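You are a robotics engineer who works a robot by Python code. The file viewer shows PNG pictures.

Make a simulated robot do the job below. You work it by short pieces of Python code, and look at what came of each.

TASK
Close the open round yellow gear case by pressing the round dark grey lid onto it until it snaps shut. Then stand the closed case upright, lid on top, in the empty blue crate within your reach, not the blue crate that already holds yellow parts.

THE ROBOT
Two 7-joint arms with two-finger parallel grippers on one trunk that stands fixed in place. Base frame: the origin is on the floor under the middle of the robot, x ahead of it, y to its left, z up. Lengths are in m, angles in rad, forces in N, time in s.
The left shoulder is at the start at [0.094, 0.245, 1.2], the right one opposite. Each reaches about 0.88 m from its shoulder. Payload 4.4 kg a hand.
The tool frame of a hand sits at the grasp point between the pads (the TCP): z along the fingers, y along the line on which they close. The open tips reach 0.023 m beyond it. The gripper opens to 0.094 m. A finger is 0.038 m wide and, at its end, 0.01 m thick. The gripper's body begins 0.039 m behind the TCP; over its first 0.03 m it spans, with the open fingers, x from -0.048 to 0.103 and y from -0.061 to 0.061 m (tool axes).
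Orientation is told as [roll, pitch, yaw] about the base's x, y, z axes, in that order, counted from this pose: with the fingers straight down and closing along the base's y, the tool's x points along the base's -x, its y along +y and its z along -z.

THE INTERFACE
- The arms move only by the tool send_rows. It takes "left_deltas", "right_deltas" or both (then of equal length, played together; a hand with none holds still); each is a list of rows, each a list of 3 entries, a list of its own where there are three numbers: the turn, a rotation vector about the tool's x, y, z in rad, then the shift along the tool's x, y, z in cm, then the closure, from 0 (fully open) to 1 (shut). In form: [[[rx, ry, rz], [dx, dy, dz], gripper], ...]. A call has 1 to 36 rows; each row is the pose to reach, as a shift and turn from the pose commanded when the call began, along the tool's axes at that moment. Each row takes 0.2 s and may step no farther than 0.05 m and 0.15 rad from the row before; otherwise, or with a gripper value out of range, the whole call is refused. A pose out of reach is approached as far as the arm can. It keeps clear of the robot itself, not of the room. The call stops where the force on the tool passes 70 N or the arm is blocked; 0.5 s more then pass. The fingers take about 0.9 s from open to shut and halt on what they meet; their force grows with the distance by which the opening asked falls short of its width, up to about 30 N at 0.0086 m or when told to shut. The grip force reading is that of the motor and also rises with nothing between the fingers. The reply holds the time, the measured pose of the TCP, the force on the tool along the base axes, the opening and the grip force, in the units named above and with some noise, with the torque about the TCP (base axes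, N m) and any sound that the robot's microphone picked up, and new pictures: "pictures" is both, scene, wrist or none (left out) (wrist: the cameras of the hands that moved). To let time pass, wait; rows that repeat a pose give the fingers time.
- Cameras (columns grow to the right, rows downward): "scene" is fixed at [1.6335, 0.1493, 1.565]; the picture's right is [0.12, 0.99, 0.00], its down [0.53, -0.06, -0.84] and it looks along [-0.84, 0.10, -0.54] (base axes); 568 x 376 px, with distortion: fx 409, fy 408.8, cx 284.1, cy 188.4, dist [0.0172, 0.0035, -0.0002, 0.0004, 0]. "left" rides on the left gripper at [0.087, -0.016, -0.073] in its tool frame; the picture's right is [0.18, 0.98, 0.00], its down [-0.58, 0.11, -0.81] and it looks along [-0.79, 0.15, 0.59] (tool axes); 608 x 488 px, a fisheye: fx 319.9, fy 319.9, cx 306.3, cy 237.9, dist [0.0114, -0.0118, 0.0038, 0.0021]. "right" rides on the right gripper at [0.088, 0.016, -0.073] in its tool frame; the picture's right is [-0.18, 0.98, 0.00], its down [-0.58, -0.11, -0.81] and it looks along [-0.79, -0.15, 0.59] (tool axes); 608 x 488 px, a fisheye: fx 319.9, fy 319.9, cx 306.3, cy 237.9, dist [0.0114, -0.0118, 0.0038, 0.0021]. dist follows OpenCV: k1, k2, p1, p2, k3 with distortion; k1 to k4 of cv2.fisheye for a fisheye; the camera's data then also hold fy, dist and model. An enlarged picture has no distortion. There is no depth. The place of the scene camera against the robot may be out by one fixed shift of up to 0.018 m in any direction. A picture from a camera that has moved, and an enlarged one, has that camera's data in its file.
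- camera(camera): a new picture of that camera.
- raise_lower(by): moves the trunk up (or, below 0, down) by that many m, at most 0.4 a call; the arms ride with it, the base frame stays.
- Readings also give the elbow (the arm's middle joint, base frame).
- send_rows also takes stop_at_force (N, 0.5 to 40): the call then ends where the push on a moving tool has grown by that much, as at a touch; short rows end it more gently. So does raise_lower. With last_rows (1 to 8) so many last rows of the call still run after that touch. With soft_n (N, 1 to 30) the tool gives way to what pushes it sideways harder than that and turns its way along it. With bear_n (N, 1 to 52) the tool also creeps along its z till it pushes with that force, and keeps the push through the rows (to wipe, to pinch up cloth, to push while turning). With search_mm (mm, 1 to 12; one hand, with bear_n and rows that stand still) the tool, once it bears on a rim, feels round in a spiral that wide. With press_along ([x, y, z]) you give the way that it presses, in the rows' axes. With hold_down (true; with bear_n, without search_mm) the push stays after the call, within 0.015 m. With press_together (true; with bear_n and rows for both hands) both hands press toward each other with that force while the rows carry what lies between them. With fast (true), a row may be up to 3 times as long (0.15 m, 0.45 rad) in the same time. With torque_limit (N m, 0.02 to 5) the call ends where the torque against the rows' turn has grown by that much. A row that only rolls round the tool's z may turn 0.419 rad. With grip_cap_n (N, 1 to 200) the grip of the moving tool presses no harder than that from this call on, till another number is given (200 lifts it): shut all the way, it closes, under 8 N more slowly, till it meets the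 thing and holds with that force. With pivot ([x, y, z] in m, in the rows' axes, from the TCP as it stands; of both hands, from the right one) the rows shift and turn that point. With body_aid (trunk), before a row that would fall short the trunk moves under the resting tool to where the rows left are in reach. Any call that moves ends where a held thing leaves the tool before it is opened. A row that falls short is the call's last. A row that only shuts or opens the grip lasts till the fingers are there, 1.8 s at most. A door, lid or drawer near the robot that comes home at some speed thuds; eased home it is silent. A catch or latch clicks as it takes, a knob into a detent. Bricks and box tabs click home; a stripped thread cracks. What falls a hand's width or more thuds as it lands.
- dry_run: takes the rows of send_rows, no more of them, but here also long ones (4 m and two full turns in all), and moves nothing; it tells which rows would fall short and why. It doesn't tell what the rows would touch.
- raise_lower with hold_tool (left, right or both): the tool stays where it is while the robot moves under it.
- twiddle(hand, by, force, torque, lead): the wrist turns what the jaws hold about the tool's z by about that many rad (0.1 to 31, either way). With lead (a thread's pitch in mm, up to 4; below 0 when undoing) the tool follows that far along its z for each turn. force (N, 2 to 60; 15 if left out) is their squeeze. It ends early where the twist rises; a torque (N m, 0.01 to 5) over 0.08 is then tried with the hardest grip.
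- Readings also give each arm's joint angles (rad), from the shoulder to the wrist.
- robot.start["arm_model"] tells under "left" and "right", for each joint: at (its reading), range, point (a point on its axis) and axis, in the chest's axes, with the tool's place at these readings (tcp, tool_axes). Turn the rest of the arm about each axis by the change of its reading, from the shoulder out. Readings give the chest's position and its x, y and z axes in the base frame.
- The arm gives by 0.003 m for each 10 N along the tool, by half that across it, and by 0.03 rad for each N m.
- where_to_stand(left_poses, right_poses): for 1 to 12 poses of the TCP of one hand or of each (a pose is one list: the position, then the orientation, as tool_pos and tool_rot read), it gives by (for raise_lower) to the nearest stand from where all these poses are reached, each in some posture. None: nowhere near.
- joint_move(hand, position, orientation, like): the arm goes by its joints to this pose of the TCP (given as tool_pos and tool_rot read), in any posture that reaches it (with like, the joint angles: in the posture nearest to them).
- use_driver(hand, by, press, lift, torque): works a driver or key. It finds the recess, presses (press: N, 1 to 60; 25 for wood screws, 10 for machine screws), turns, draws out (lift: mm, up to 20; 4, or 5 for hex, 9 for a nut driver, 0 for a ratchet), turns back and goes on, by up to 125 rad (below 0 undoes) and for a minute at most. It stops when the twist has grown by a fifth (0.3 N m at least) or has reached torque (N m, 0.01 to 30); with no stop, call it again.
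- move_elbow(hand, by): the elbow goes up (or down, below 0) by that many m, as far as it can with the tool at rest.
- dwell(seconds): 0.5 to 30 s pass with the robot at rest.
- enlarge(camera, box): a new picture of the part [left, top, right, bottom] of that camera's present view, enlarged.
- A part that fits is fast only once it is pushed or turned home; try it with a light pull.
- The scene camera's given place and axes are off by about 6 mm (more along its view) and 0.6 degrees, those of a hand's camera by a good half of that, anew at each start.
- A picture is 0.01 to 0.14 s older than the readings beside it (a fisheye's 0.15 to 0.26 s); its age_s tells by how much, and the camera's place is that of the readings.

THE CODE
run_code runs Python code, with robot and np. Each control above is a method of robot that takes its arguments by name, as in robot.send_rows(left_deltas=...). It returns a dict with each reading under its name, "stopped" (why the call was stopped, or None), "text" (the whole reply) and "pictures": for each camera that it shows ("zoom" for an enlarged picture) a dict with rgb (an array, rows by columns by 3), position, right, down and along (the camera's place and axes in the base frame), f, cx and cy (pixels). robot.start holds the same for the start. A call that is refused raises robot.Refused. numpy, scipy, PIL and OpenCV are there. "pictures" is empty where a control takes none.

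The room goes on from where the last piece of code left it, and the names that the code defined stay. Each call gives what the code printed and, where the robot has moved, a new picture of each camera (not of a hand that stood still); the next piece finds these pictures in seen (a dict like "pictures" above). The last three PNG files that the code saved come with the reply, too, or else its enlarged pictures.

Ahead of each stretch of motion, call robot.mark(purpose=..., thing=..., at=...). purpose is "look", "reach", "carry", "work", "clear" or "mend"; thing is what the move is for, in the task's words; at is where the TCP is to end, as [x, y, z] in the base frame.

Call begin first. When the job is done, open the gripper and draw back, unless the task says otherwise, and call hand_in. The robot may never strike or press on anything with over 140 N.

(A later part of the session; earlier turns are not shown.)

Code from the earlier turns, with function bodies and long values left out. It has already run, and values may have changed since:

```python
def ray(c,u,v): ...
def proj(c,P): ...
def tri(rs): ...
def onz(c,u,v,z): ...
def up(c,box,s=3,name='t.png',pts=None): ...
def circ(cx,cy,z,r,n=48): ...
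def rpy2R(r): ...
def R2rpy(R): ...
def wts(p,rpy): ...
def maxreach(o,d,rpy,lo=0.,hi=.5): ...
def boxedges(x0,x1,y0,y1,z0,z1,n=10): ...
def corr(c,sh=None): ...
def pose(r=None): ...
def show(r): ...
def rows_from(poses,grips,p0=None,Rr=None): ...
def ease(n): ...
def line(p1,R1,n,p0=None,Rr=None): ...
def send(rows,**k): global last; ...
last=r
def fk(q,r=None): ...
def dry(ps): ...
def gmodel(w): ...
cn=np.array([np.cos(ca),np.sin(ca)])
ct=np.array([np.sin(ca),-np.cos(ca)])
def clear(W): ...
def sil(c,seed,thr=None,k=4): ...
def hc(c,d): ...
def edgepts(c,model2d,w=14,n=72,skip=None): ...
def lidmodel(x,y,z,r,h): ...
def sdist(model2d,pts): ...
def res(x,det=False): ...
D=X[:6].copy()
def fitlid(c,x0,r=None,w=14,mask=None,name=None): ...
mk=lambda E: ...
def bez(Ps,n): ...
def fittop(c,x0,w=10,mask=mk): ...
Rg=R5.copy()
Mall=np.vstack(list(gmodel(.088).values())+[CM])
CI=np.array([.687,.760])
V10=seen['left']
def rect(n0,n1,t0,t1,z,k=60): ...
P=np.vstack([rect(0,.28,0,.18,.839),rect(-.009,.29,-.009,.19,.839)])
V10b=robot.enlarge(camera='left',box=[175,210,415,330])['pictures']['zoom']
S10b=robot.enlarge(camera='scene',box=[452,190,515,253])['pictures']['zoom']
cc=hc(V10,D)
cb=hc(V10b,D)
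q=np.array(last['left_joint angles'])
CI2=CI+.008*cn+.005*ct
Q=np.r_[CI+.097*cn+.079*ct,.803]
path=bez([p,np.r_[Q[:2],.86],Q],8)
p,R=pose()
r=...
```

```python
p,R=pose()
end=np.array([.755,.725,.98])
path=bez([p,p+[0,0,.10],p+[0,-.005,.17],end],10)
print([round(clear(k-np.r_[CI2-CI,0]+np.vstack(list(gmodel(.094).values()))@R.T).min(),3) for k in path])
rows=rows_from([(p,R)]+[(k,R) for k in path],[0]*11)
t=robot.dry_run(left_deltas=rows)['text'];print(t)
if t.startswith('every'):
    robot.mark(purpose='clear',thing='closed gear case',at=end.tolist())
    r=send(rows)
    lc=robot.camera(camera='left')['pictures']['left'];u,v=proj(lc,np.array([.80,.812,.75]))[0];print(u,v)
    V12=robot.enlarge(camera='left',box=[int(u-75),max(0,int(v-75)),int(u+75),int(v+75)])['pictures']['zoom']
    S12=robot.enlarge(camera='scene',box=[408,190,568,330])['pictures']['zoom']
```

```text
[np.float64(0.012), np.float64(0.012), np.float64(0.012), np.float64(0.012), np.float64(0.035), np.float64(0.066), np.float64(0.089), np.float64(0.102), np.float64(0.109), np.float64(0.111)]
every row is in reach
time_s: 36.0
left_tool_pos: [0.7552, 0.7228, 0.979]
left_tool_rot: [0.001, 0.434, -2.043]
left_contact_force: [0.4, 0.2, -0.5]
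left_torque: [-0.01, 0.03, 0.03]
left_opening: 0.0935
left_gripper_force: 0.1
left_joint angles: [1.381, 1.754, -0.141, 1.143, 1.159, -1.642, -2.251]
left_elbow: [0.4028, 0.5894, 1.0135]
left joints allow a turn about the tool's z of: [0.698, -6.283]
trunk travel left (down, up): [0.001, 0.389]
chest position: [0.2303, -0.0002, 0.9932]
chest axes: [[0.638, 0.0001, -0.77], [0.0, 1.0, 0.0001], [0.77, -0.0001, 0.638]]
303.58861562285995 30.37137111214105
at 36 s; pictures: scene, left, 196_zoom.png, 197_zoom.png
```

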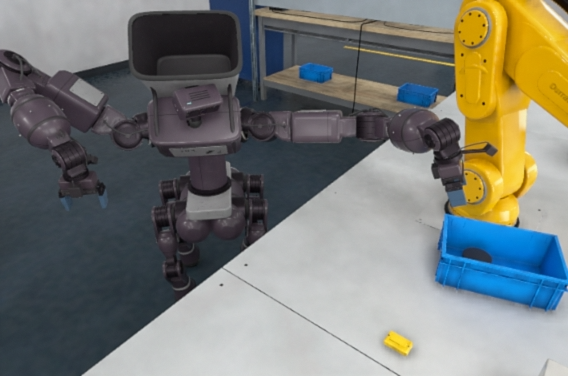

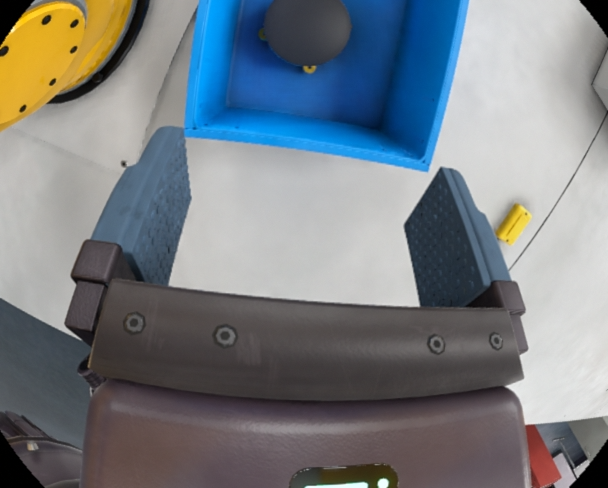

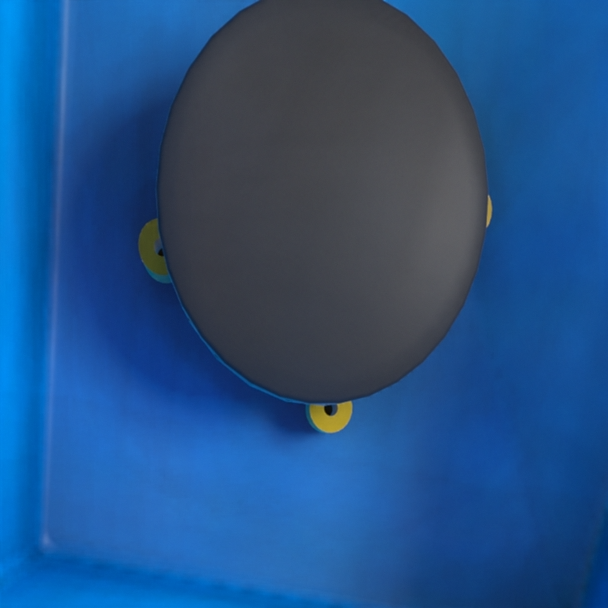

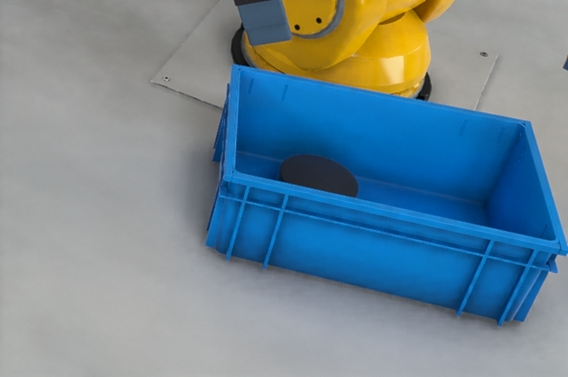

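Request:
hand_in()

```text
Handed in.
```

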